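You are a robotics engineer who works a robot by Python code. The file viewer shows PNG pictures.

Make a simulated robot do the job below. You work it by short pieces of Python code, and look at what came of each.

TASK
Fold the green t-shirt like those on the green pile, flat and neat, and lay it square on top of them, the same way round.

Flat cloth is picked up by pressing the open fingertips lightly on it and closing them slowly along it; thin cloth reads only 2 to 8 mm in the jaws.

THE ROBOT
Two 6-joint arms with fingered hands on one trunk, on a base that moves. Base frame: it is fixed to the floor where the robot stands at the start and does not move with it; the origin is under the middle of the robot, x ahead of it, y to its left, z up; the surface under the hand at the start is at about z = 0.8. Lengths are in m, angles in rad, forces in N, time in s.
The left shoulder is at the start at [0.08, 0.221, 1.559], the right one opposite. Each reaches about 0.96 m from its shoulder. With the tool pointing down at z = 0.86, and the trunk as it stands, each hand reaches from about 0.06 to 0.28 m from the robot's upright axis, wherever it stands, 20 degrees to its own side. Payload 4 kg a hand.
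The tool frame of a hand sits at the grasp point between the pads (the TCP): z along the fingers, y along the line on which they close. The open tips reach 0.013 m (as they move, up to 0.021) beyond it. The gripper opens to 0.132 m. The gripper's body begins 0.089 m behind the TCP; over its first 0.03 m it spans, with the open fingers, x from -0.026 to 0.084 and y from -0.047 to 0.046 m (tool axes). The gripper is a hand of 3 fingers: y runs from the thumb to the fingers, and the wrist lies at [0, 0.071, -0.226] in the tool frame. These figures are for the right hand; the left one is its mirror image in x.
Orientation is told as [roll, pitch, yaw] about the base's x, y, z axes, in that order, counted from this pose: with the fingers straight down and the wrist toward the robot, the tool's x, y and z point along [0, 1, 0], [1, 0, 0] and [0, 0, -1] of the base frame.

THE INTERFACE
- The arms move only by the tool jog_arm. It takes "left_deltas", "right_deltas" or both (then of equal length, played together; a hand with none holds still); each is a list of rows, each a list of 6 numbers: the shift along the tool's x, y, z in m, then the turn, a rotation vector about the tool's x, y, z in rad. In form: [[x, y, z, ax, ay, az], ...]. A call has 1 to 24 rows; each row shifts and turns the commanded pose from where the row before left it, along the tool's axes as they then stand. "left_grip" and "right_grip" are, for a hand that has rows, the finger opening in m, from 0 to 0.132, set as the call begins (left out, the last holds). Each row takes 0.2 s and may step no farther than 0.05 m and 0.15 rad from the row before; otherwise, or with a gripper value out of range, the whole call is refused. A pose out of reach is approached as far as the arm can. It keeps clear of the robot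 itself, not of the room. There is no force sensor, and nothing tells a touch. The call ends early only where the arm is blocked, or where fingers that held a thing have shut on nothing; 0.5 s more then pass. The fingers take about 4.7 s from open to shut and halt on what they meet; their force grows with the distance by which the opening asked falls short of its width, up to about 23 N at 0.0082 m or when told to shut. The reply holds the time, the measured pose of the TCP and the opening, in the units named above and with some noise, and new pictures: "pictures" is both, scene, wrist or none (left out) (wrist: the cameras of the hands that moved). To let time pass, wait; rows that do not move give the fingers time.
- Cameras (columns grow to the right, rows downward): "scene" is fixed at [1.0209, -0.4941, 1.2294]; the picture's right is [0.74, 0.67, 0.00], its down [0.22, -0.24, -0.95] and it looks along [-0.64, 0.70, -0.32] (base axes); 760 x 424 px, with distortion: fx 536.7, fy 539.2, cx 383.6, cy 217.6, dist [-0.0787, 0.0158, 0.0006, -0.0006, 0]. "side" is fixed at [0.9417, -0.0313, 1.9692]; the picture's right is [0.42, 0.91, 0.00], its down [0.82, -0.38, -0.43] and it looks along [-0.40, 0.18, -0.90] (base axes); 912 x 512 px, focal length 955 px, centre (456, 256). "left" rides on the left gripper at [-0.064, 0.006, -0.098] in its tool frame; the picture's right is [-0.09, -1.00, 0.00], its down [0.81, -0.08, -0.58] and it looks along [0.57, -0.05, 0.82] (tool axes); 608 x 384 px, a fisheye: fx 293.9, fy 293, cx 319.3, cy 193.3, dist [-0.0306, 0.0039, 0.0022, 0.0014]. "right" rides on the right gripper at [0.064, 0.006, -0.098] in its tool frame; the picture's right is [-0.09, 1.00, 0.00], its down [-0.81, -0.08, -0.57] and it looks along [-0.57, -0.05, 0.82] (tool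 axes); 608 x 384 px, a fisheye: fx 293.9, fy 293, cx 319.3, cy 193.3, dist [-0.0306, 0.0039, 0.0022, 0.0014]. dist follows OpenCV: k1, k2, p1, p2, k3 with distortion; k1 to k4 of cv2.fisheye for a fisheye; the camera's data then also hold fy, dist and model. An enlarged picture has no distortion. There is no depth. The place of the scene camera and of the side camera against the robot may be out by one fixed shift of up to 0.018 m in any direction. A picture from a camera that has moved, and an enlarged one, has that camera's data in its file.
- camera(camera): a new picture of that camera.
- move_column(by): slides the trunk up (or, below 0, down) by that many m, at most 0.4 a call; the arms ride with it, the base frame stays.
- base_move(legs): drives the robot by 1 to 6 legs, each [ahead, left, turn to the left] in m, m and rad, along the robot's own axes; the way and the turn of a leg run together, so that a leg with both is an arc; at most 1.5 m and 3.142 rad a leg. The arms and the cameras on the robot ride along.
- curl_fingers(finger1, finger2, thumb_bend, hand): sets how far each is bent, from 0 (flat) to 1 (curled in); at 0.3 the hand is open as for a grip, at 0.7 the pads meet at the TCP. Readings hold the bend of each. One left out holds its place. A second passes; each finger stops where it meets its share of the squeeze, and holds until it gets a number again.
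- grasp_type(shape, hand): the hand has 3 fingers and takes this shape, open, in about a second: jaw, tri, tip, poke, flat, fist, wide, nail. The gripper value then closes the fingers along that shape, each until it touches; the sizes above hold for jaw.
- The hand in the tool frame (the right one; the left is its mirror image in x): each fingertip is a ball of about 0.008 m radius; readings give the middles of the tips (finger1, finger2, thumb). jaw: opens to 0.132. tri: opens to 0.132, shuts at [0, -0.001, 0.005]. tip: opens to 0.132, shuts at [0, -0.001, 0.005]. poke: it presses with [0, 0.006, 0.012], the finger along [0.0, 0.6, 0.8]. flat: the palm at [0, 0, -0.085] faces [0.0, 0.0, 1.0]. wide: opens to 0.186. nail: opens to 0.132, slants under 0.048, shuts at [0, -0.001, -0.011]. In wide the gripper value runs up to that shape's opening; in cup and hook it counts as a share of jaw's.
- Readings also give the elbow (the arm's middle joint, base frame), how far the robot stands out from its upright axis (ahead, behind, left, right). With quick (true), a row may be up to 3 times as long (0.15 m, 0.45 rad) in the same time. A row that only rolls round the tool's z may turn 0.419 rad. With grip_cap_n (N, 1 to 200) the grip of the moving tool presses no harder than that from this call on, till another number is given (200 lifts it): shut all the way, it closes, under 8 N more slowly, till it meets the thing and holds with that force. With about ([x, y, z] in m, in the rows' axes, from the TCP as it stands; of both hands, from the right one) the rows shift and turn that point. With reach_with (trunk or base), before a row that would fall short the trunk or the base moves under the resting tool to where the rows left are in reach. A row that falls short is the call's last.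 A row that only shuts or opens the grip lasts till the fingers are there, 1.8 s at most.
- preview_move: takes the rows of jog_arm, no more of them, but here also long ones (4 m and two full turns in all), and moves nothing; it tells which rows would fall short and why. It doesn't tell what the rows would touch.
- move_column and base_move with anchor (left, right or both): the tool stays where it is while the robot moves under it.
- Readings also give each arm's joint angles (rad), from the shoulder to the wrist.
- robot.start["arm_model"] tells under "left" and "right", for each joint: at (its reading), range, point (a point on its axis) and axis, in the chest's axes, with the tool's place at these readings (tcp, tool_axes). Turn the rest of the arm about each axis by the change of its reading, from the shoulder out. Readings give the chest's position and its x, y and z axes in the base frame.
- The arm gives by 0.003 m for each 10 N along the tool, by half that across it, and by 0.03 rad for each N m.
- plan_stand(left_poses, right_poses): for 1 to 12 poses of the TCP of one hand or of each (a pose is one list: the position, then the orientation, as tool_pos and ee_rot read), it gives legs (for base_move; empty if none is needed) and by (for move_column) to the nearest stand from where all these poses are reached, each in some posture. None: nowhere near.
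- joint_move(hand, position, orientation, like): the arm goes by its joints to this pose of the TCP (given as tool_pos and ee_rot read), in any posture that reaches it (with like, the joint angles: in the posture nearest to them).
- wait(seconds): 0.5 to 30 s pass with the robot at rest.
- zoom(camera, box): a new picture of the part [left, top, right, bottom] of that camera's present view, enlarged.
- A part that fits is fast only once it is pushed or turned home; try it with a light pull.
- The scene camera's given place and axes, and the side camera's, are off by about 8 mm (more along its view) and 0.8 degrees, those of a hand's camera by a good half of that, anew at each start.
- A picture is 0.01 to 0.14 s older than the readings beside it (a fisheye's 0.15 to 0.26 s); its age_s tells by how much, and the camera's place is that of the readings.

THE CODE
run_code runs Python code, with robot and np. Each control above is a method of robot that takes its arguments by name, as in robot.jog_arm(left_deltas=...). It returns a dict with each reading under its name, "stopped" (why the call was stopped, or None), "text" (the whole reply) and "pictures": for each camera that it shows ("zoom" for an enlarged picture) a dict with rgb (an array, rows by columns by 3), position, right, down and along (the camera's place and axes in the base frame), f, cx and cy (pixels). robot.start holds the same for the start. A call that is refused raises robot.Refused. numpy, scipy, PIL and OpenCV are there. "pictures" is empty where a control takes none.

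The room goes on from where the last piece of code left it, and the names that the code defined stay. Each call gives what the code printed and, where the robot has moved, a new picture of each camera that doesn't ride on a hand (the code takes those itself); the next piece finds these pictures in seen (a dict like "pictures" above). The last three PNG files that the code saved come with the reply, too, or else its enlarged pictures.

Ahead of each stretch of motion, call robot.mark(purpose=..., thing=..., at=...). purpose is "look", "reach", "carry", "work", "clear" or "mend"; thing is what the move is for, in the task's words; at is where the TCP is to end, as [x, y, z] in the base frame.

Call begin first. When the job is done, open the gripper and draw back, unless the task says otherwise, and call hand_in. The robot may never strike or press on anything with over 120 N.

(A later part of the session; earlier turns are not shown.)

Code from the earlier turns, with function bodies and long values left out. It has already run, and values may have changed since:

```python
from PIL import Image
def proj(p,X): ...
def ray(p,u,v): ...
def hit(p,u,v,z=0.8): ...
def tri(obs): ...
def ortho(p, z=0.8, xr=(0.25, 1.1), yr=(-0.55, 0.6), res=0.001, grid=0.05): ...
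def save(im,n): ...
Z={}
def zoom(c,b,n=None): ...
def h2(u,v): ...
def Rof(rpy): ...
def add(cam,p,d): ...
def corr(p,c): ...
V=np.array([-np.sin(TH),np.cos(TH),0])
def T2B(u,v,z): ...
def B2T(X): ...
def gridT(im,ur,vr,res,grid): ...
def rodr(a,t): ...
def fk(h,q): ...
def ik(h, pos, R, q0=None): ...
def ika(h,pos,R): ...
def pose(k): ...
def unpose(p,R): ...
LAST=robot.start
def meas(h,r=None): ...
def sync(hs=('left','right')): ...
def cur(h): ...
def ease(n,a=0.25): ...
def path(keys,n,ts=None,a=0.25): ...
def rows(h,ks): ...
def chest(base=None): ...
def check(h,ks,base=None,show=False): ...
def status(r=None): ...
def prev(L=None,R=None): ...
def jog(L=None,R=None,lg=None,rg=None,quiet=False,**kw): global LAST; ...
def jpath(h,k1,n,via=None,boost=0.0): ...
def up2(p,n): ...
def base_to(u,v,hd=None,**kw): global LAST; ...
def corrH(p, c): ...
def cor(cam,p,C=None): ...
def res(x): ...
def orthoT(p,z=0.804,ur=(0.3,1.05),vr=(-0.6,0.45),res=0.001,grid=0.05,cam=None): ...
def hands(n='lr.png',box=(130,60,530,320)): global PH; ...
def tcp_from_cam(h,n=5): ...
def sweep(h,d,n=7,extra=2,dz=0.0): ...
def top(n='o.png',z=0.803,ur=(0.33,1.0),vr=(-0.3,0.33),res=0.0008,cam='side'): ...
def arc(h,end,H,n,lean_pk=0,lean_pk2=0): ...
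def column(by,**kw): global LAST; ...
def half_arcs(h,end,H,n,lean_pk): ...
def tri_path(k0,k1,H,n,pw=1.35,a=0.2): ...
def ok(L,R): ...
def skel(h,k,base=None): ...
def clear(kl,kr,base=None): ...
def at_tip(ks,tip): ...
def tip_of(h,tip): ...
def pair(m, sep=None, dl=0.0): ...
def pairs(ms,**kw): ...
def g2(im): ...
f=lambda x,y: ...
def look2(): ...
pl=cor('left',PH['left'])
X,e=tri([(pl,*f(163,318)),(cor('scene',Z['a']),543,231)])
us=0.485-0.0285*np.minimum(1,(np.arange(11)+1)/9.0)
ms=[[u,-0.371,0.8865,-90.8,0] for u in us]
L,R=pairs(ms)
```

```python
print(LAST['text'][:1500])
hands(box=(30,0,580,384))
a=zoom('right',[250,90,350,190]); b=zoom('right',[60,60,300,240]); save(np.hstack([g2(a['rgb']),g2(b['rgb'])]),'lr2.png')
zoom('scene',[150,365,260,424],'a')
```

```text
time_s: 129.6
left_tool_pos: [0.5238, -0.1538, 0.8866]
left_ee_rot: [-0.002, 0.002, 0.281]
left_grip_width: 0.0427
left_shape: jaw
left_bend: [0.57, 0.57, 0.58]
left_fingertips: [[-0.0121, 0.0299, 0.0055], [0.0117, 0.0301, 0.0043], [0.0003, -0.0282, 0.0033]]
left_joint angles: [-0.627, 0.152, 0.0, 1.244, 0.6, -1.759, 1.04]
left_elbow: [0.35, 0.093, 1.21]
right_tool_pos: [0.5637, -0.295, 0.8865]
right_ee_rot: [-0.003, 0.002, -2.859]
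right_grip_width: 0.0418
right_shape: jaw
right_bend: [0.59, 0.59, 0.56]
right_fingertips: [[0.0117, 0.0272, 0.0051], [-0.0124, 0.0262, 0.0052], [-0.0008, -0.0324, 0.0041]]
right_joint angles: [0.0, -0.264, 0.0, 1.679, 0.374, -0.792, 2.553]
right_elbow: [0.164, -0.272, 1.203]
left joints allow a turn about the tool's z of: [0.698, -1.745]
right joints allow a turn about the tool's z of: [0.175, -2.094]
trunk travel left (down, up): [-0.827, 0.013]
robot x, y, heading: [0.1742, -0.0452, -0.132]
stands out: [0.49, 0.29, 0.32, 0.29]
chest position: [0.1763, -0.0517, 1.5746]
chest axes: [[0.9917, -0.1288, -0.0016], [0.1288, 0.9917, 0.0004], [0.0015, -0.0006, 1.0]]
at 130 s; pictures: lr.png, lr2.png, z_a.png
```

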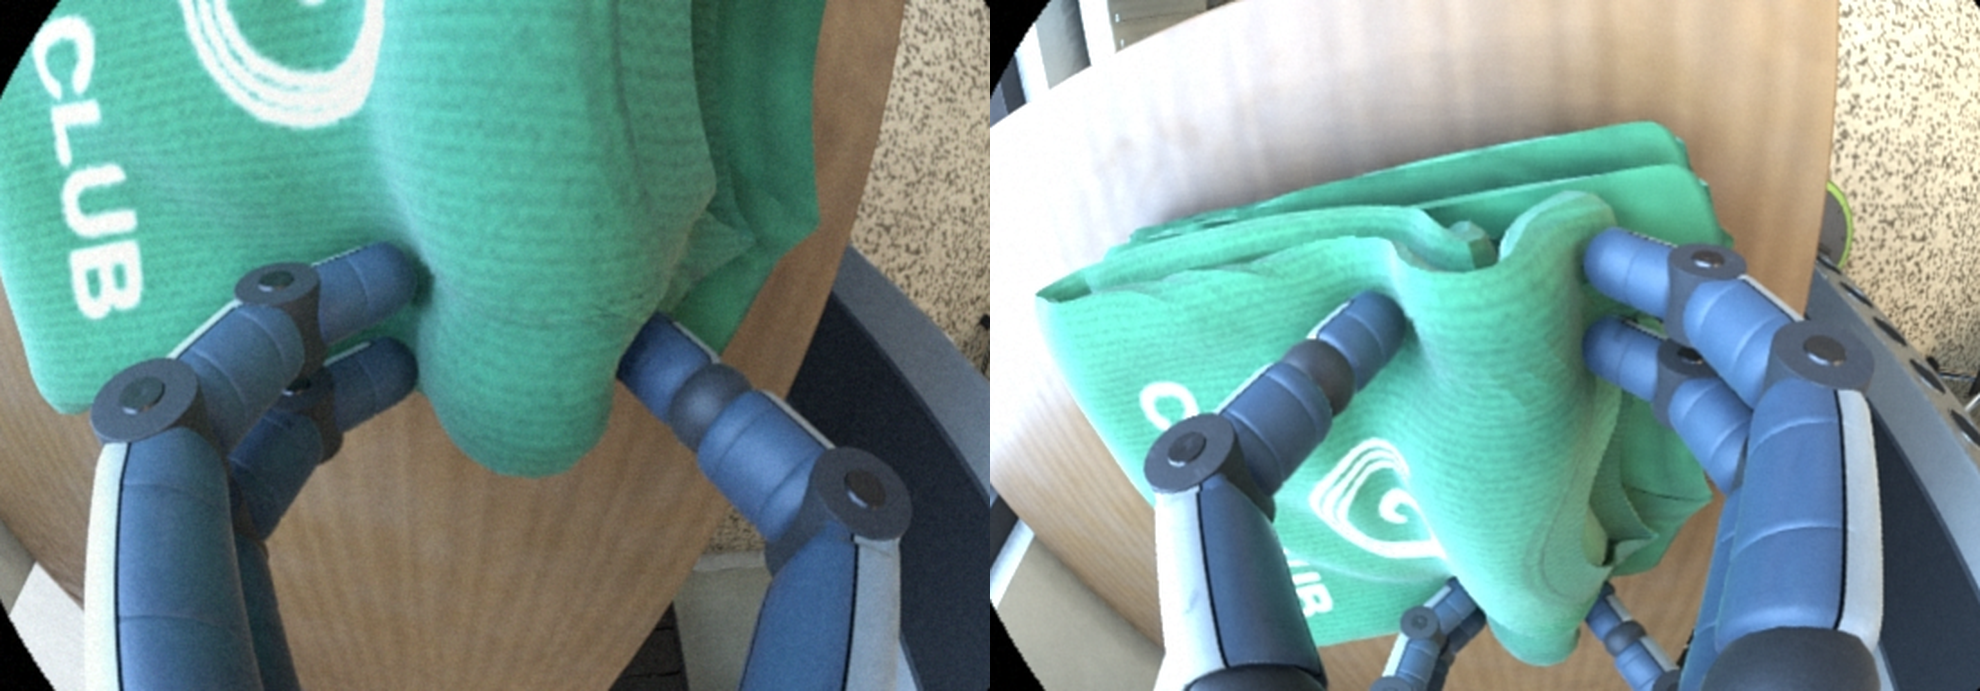

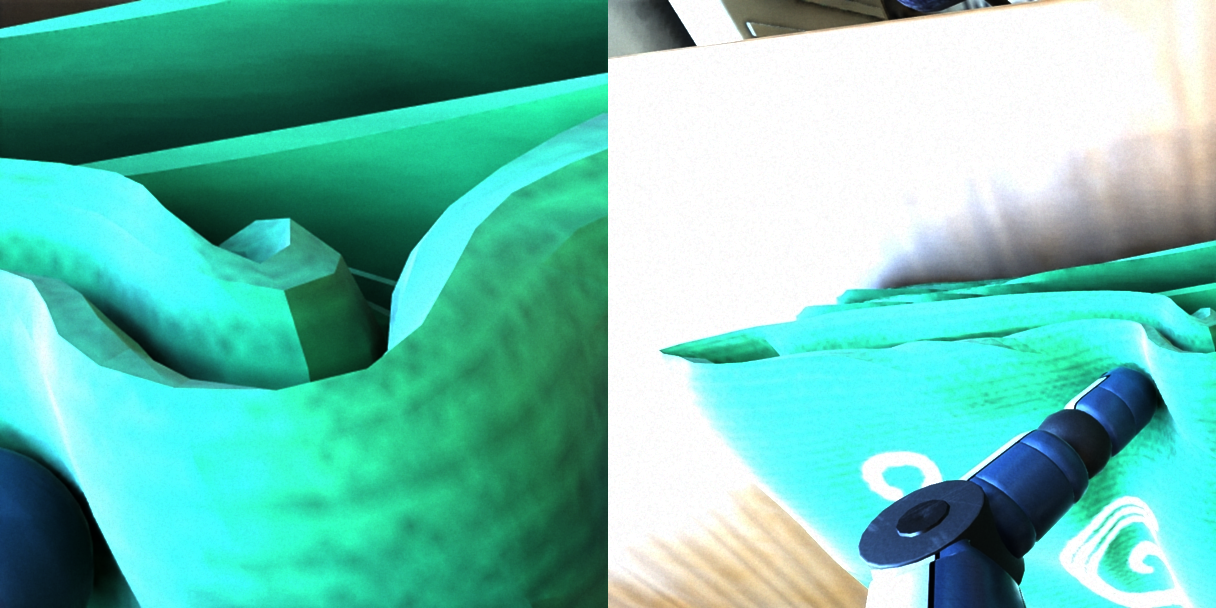

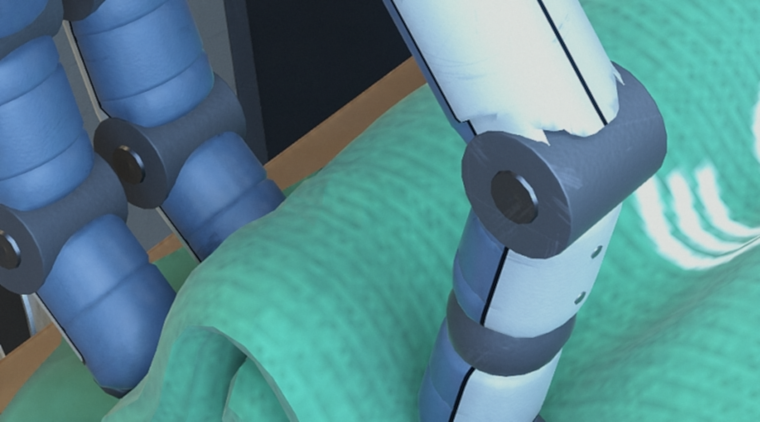

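```python
n=8; s=np.minimum(1,(np.arange(n)+1)/5.0)
ms=[[0.4565+0.0155*a,-0.371,0.8865-0.003*min(1,(i+1)/2),-90.8,0] for i,a in enumerate(s)]; L,R=pairs(ms)
robot.mark(purpose='mend',thing='tucked-under hem of the green t-shirt',at=T2B(0.485,-0.444,0.885).tolist())
if ok(L,R):
    r=jog(L,R,lg=0,rg=0,grip_cap_n=14); look2()
```

```text
left_deltas 8 step 0.0034 0.0 min margin 0.24
right_deltas 8 step 0.0034 0.0 min margin 0.4
every row is in reach
t 131.8 stopped None base [ 0.154 -0.094] -24.4 cz 1.5746
  left [ 0.4715 -0.299   0.8848] [-0.7 -0.2 -0.1] err mm [-1.5 -1.1  1.3] w 0.0199 tips [[0.0155, 0.0047], [0.0153, 0.0036], [-0.0129, 0.0024]] q [-0.595, 0.18, 0.0, 1.203, 0.592, -1.765, 1.007]
  right [ 0.469  -0.4458  0.884 ] [179.4   0.    0.2] err mm [-2.  -1.7  0.5] w 0.021 tips [[0.0129, 0.0037], [0.0145, 0.0036], [-0.0169, 0.0022]] q [-0.021, -0.222, 0.0, 1.637, 0.356, -0.789, 2.581]
at 132 s; pictures: scene, side, lr.png, lr2.png, z_a.png
```

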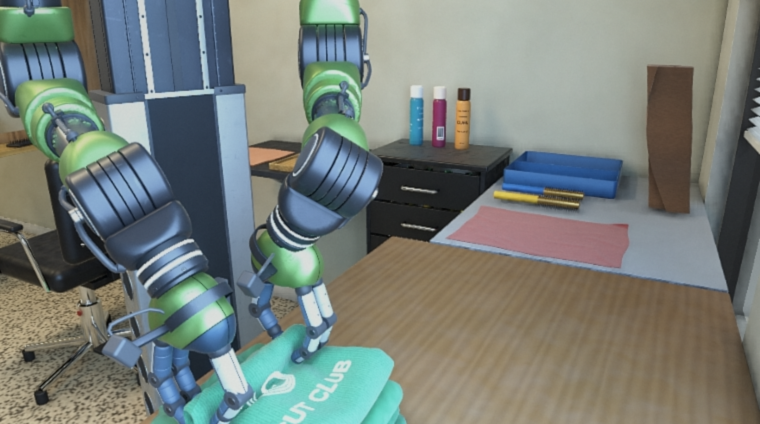

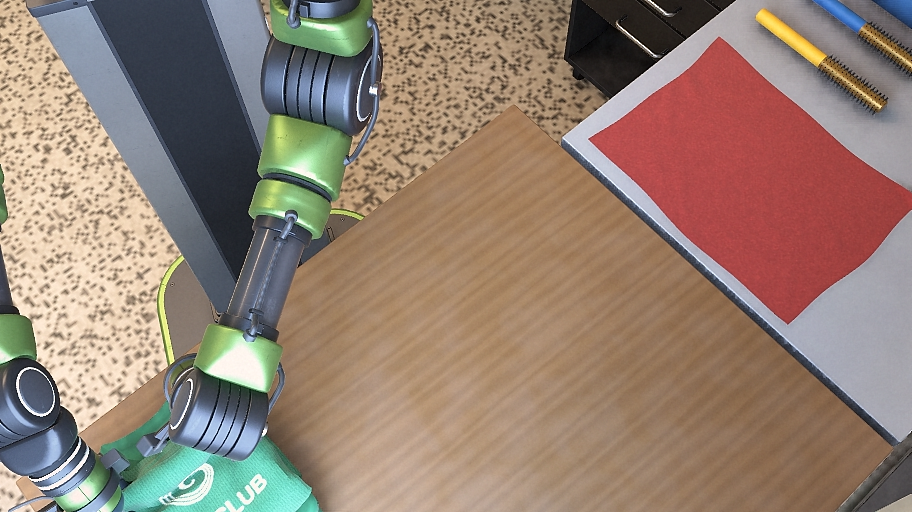

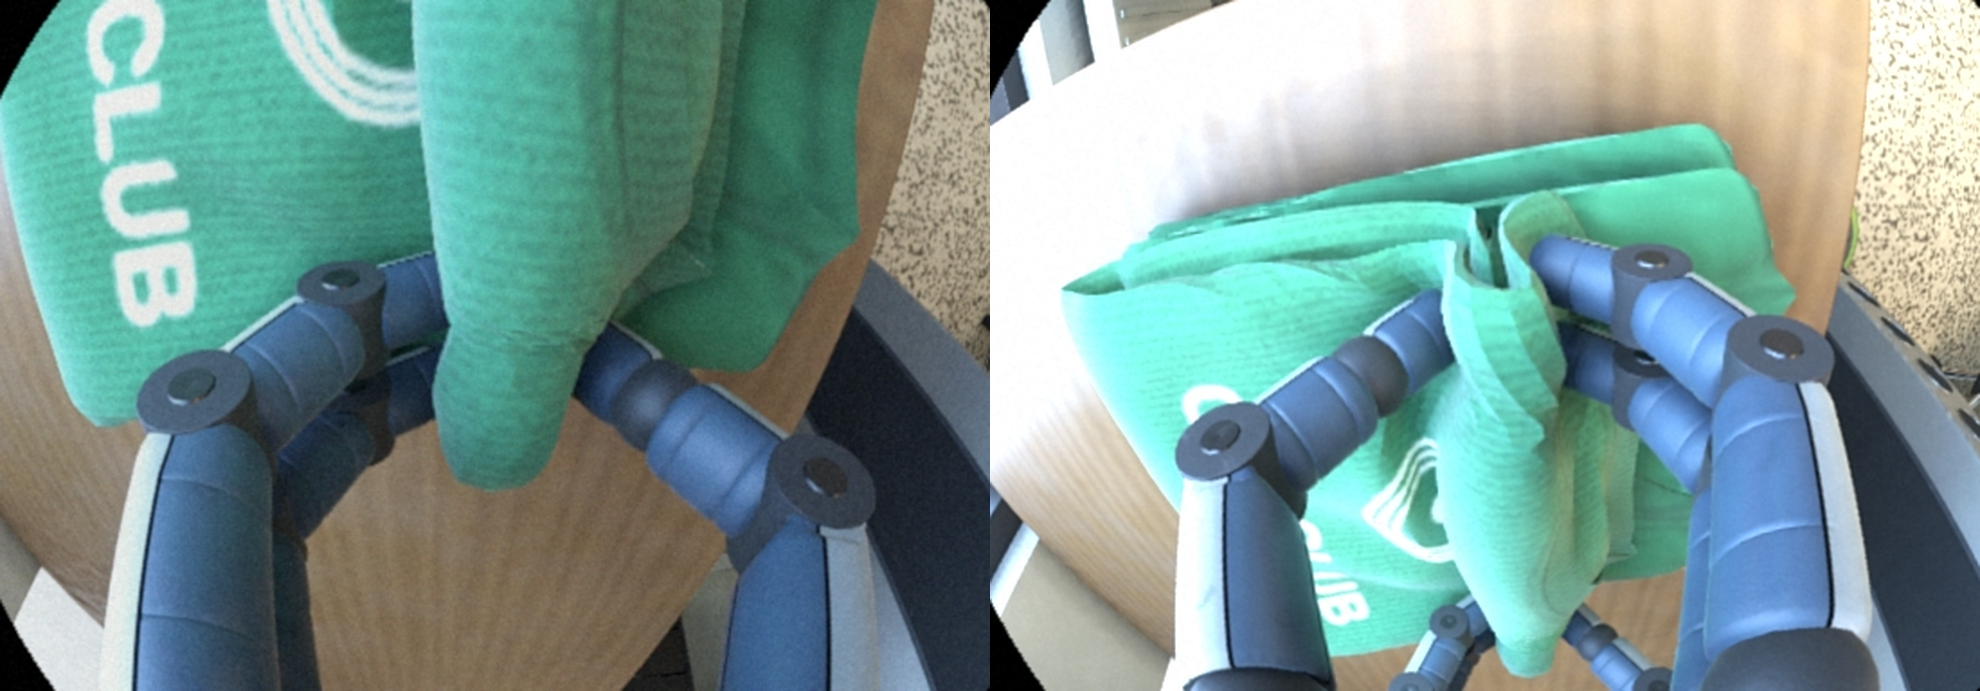

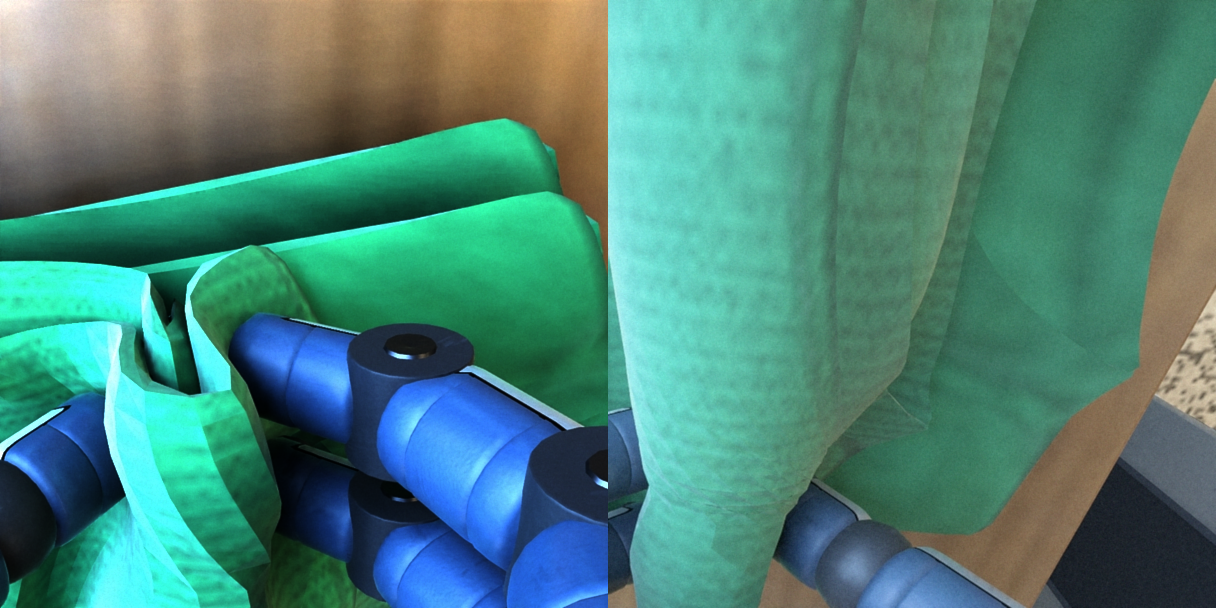

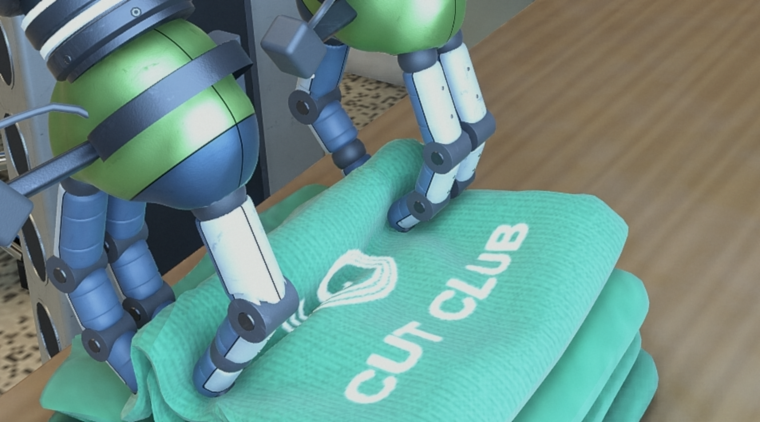

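```python
ms=path([[0.472,-0.371,0.8835,-90.8,0,0],[0.485,-0.371,0.915,-90.8,-2,0],[0.525,-0.371,0.955,-90.8,2,0]],11,a=0.35)[:,:5]; L,R=pairs(ms)
if ok(L,R):
    r=jog(L,R); look2(); zoom('scene',[170,300,440,424],'a')
```

```text
left_deltas 11 step 0.0111 0.018 min margin 0.04
right_deltas 11 step 0.0111 0.018 min margin 0.27
every row is in reach
t 134.7 stopped None base [ 0.154 -0.094] -24.4 cz 1.5746
  left [ 0.5253 -0.2989  0.9549] [-0.7  2.   0.1] err mm [-0.7 -0.9 -0.1] w 0.0192 tips [[0.0155, 0.0047], [0.0153, 0.0036], [-0.0129, 0.0024]] q [-0.515, 0.208, 0.0, 1.381, 0.56, -1.965, 1.044]
  right [ 0.5229 -0.4461  0.9543] [179.2   2.1   0.1] err mm [-1.1 -2.  -0.7] w 0.0188 tips [[0.0129, 0.0037], [0.0135, 0.0041], [-0.0169, 0.0022]] q [-0.077, -0.145, 0.0, 1.768, 0.276, -0.932, 2.724]
at 135 s; pictures: scene, side, lr.png, lr2.png, z_a.png
```

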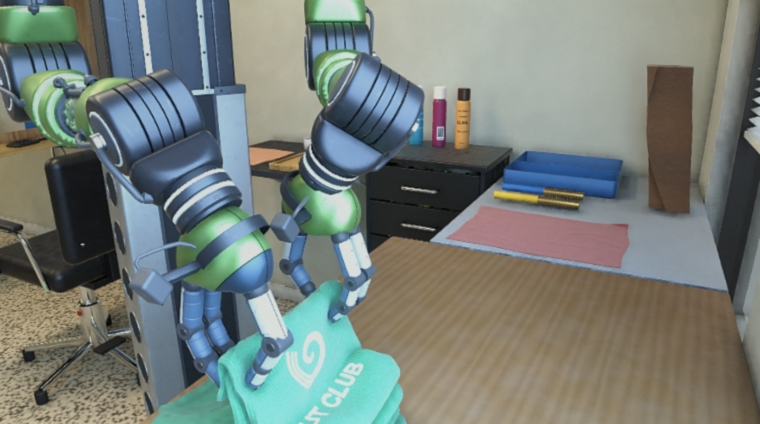

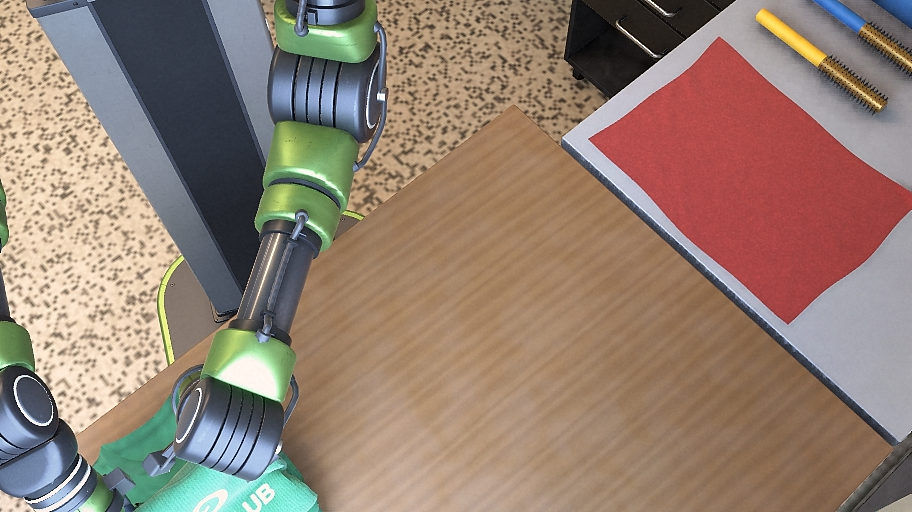

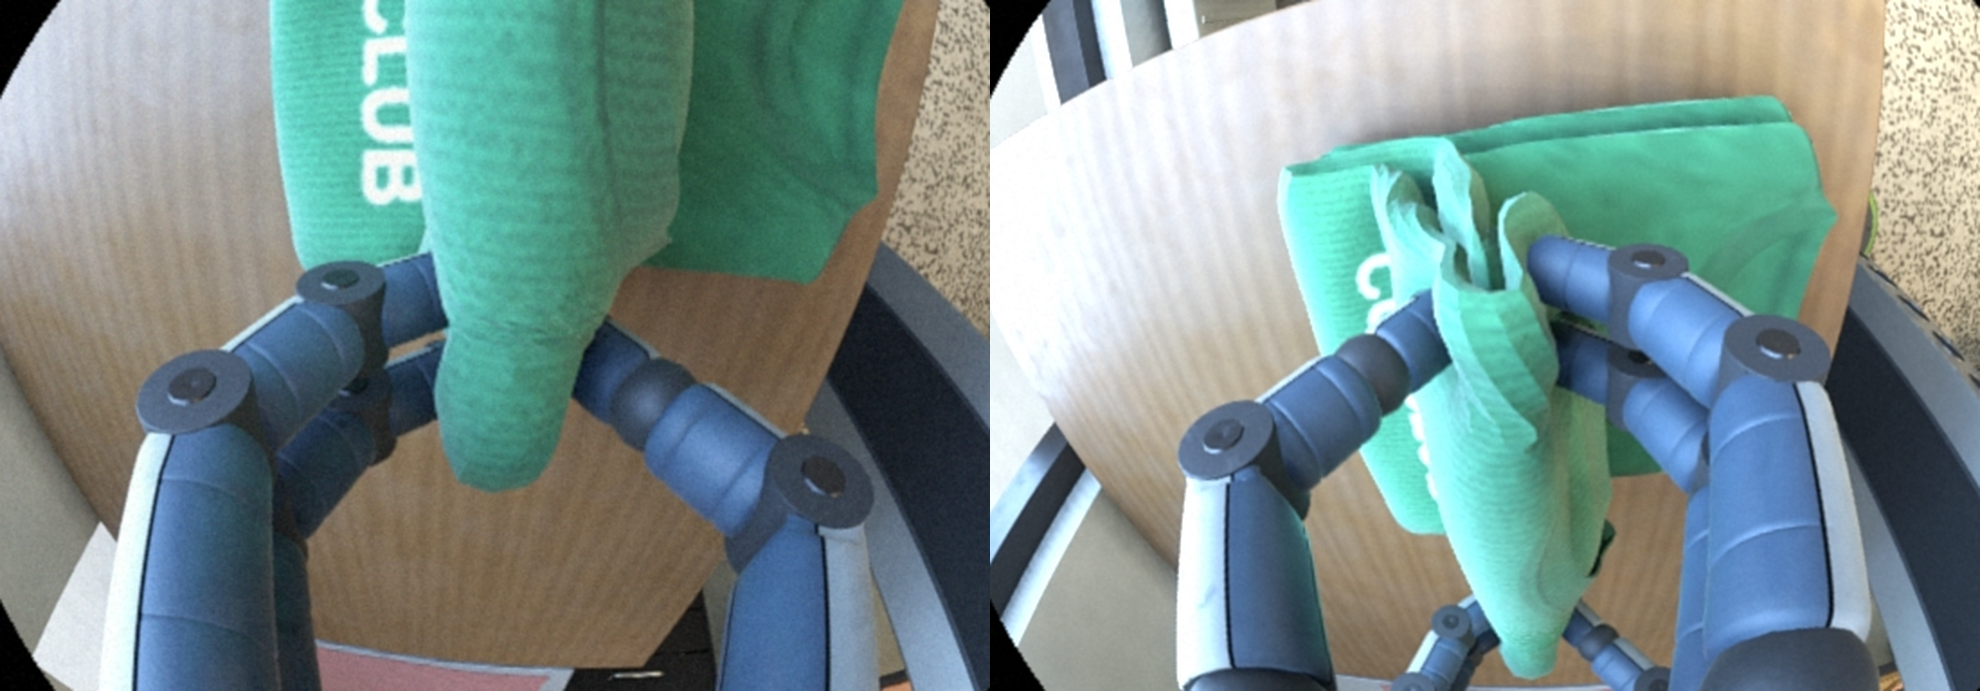

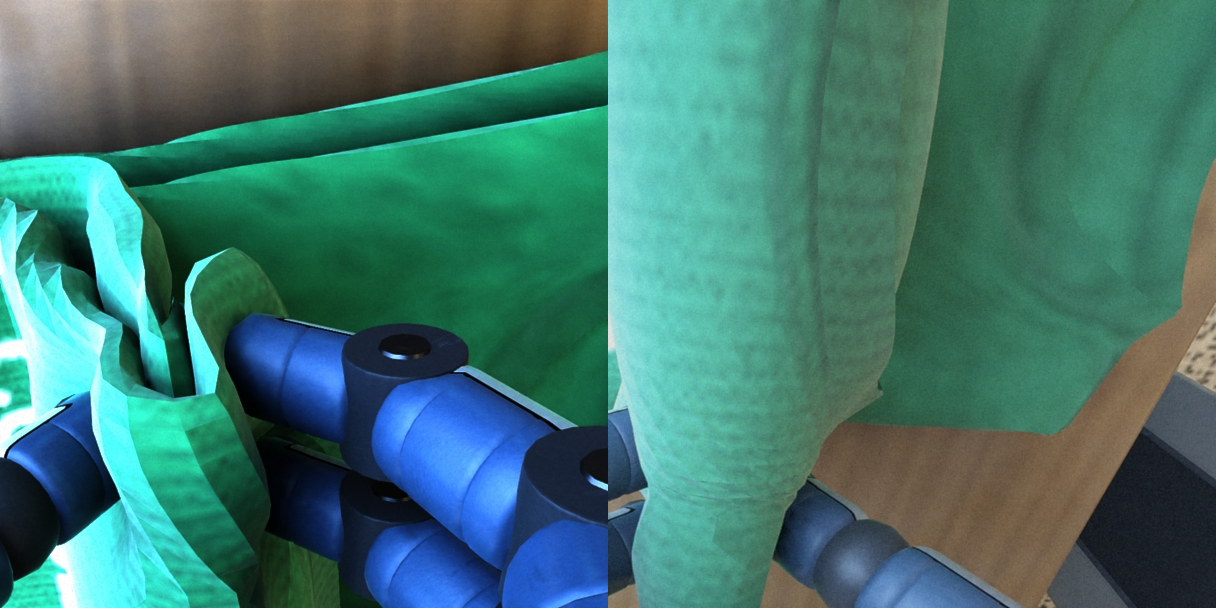

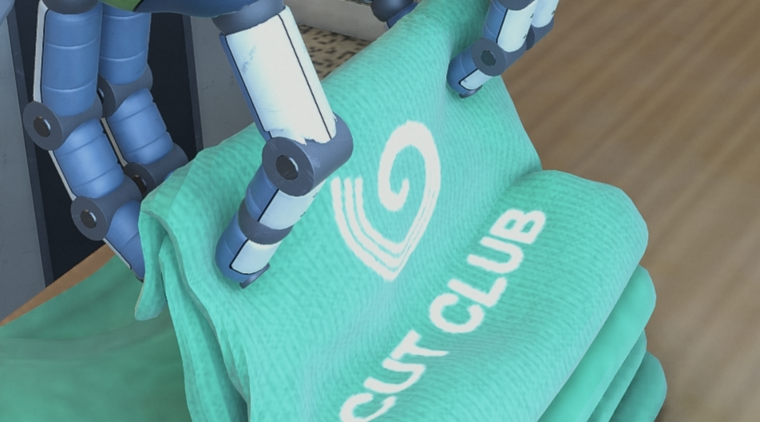

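```python
a=zoom('right',[240,65,340,175]); b=zoom('right',[300,230,420,384]); save(np.hstack([g2(a['rgb']),g2(b['rgb'])]),'lr2.png')
p=zoom('scene',[195,360,305,424]); im=p['rgb'].astype(float); im=np.clip((im-60)*1.5,0,255).astype(np.uint8); save(np.array(Image.fromarray(im).resize((1330,738),Image.LANCZOS)),'z_a.png')
```

```text
at 135 s; pictures: lr2.png, z_a.png
```

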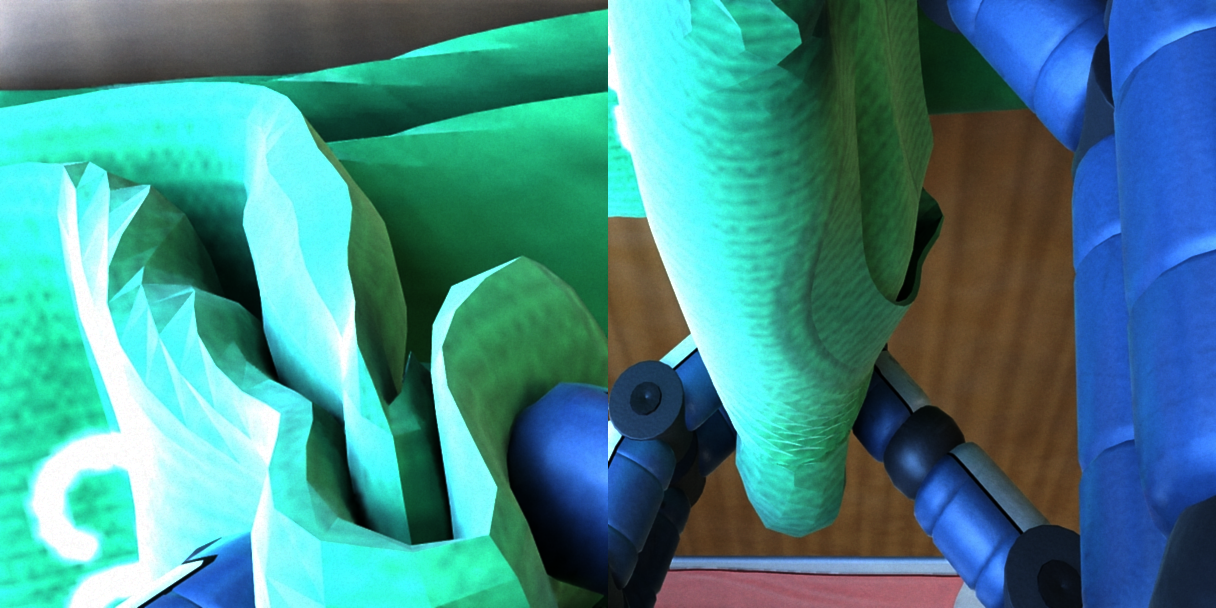

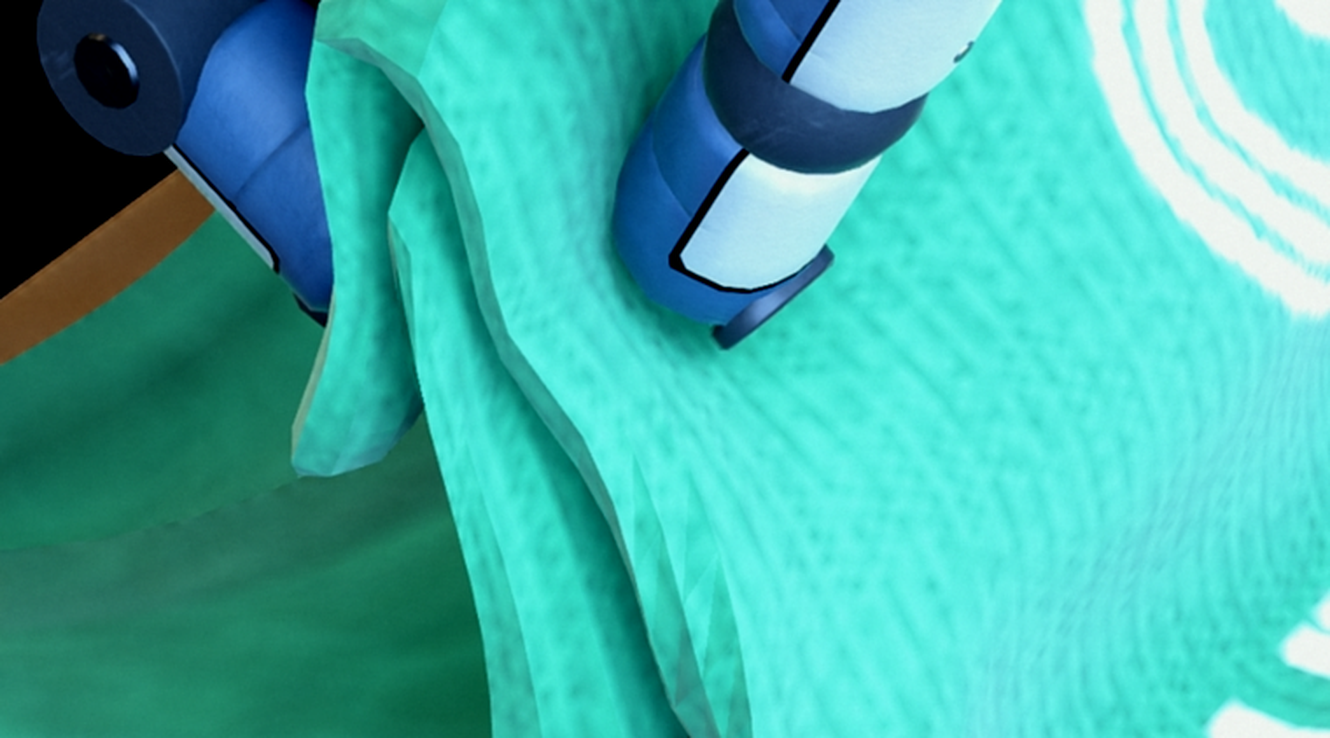

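```python
ms=path([[0.525,-0.371,0.955,-90.8,2,0],[0.555,-0.371,0.995,-90.8,17,0],[0.605,-0.371,1.02,-90.8,32,0]],11,a=0.35)[:,:5]; L,R=pairs(ms)
if ok(L,R):
    r=jog(L,R); hands(box=(30,0,580,384))
    a=zoom('right',[250,40,450,240]); save(g2(a['rgb']),'lr2.png'); zoom('scene',[230,230,470,424],'a')
```

```text
left_deltas 11 step 0.0135 0.064 min margin 0.03
right_deltas 11 step 0.0135 0.064 min margin 0.27
every row is in reach
t 137.5 stopped None base [ 0.154 -0.094] -24.4 cz 1.5746
  left [ 0.6058 -0.2993  1.0198] [-0.5 31.9 -0.3] err mm [-0.3 -1.3 -0.2] w 0.0184 tips [[0.0157, 0.0054], [0.0153, 0.0036], [-0.0119, 0.0013]] q [-0.59, 0.143, 0.0, 1.656, 0.124, -1.873, 1.035]
  right [ 0.603  -0.4459  1.0194] [179.1  32.2  -0.4] err mm [-1.  -1.9 -0.6] w 0.0172 tips [[0.0105, 0.0052], [0.0115, 0.0046], [-0.0172, 0.0023]] q [-0.059, -0.197, 0.0, 1.803, 0.766, -0.485, 2.327]
at 138 s; pictures: scene, side, lr.png, lr2.png, z_a.png
```

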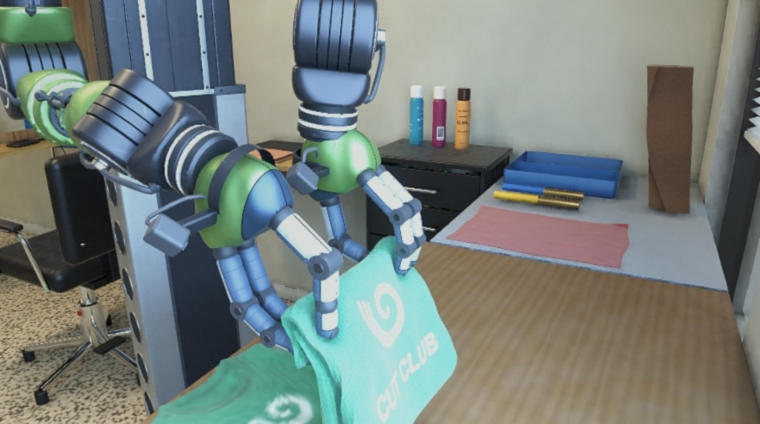

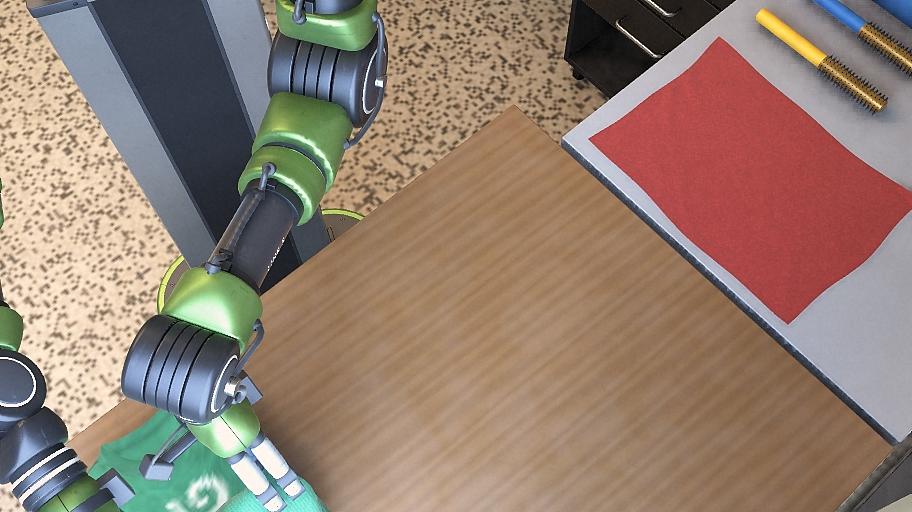

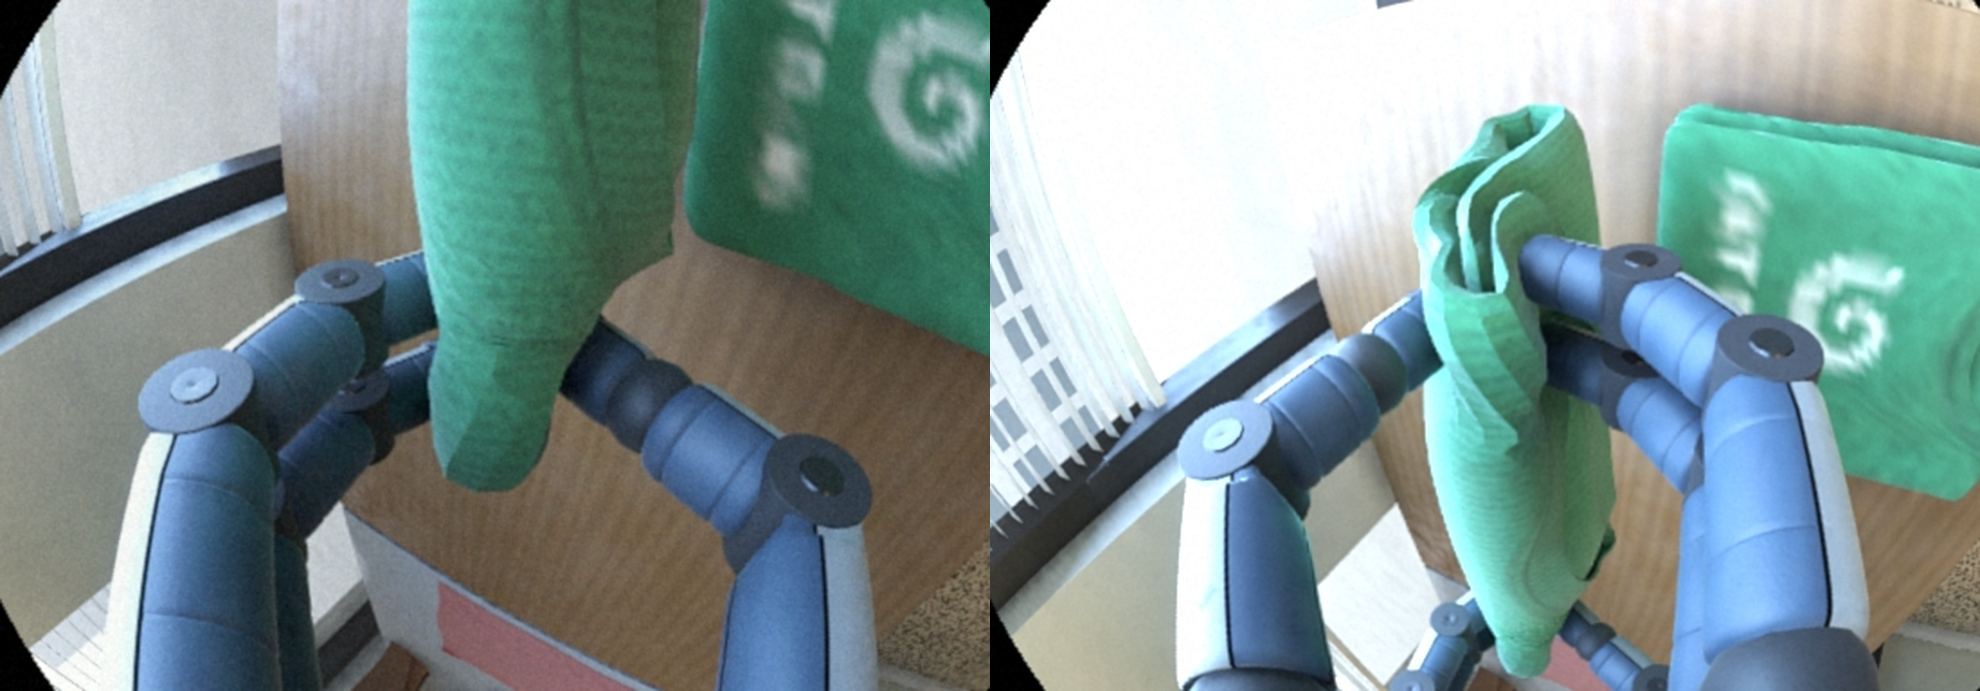

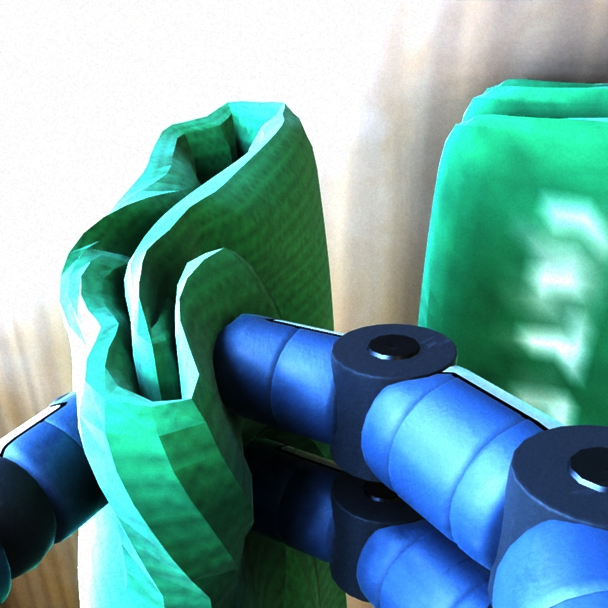

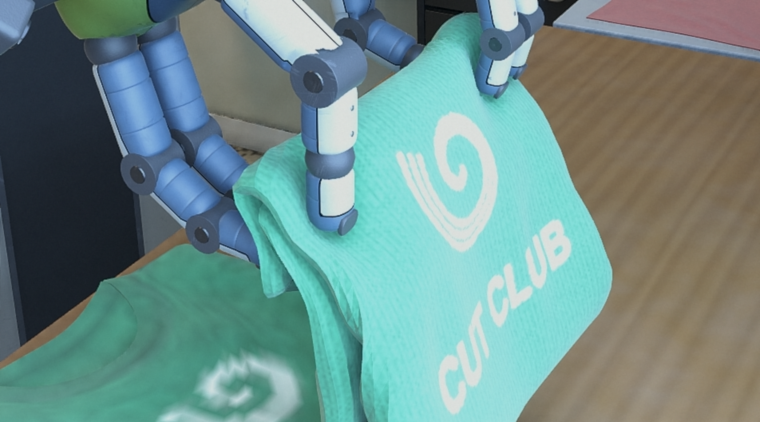

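```python
ps=cor('scene',Z['a'])
def hitv(p,x,y,v):
    d=ray(p,x,y); t=(v-p['position']@V)/(d@V); return B2T(p['position']+t*d)
print('fold left',hitv(ps,610,283,-0.275),'B end',hitv(ps,561,237,-0.307),'B top/bot',hitv(ps,556,220,-0.309),hitv(ps,570,250,-0.309),'C',hitv(ps,440,390,-0.44),'spiral',hitv(ps,455,175,-0.374),'spiral bottom',hitv(ps,462,250,-0.374))
pr=cor('right',a)
for xy in [(228,102),(283,102),(255,100)]: print([hitv(pr,*xy,v).round(3).tolist() for v in(-0.465,-0.47,-0.475)])
a2=zoom('right',[255,110,335,190]); im=np.clip(a2['rgb']*1.0,0,255).astype(np.uint8); save(im,'lr2.png')
p=zoom('scene',[275,300,365,390]); im=p['rgb'].astype(float); im=np.clip((im-70)*1.5,0,255).astype(np.uint8); save(np.array(Image.fromarray(im).resize((1330,738),Image.LANCZOS)),'z_b.png')
```

```text
fold left [ 0.6748 -0.275   0.9082] B end [ 0.6594 -0.307   0.9485] B top/bot [ 0.6574 -0.309   0.9583] [ 0.6649 -0.309   0.9439] C [ 0.6614 -0.44    0.9565] spiral [ 0.6358 -0.374   1.009 ] spiral bottom [ 0.639  -0.374   0.9737]
[[0.699, -0.465, 0.843], [0.681, -0.47, 0.872], [0.664, -0.475, 0.901]]
[[0.676, -0.465, 0.844], [0.661, -0.47, 0.873], [0.646, -0.475, 0.902]]
[[0.689, -0.465, 0.84], [0.673, -0.47, 0.869], [0.657, -0.475, 0.898]]
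at 138 s; pictures: lr2.png, z_b.png
```

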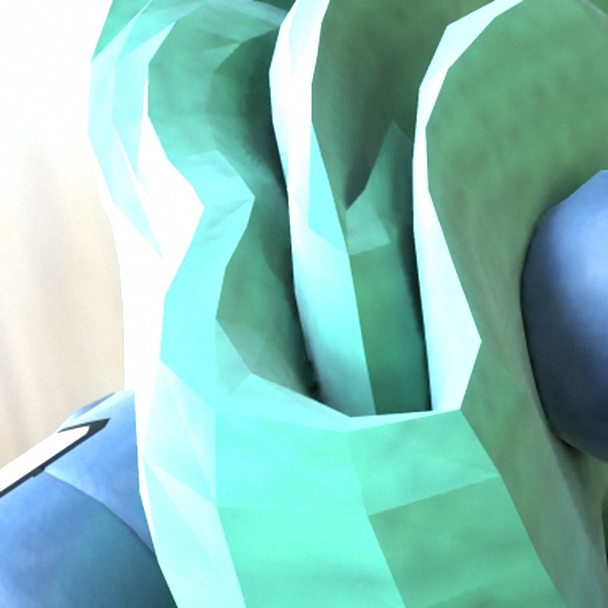

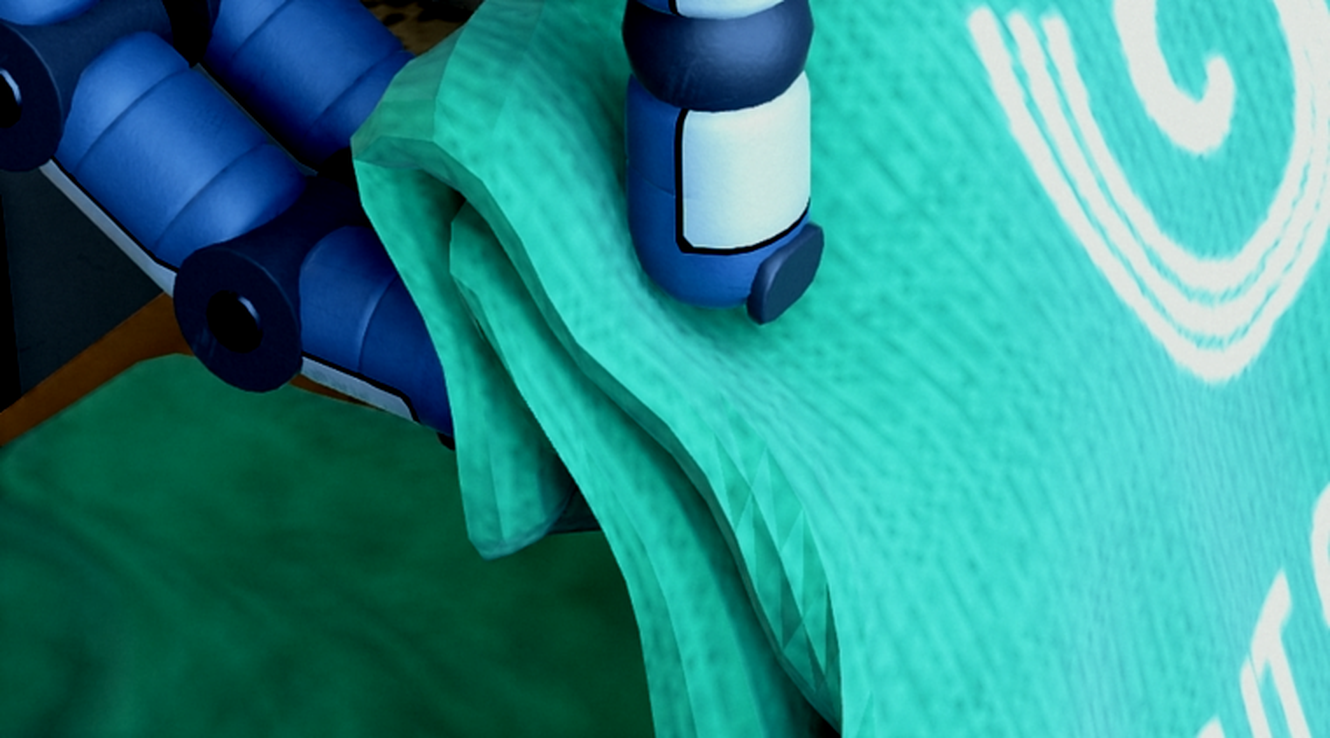

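```python
status()
hands()
```

```text
t 137.5 stopped None base [ 0.154 -0.094] -24.4 cz 1.5746
  left [ 0.6058 -0.2993  1.0198] [-0.5 31.9 -0.3] err mm [-0.3 -1.3 -0.2] w 0.0184 tips [[0.0157, 0.0054], [0.0153, 0.0036], [-0.0119, 0.0013]] q [-0.59, 0.143, 0.0, 1.656, 0.124, -1.873, 1.035]
  right [ 0.603  -0.4459  1.0194] [179.1  32.2  -0.4] err mm [-1.  -1.9 -0.6] w 0.0172 tips [[0.0105, 0.0052], [0.0115, 0.0046], [-0.0172, 0.0023]] q [-0.059, -0.197, 0.0, 1.803, 0.766, -0.485, 2.327]
at 138 s; pictures: lr.png
```

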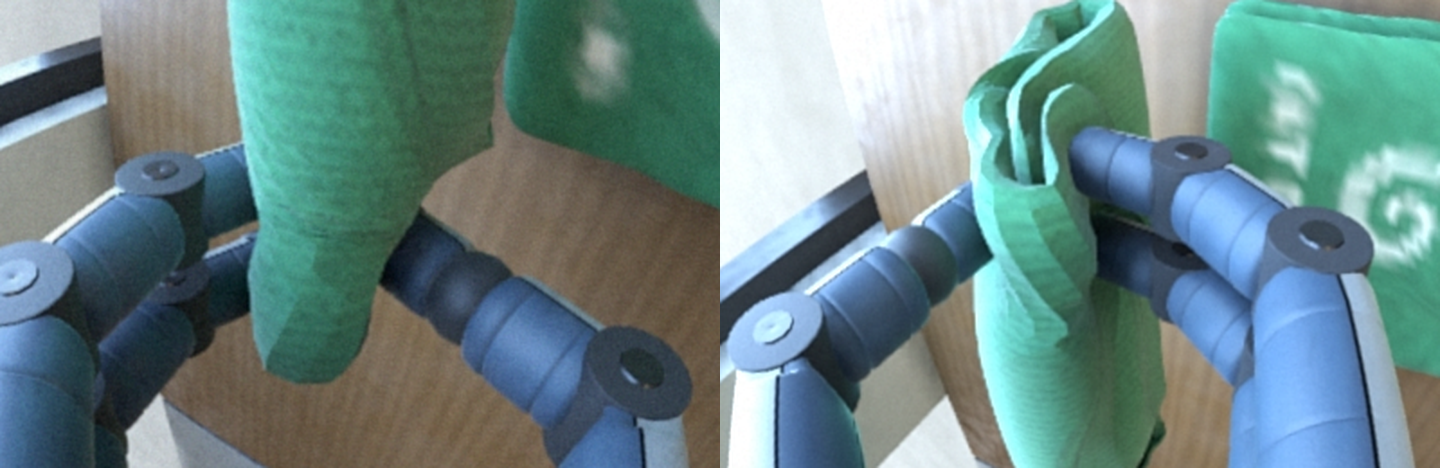

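```python
look2()
p=robot.camera(camera='scene')['pictures']['scene']; save(p['rgb'],'sc.png')
```

```text
at 138 s; pictures: lr2.png, z_a.png, sc.png
```

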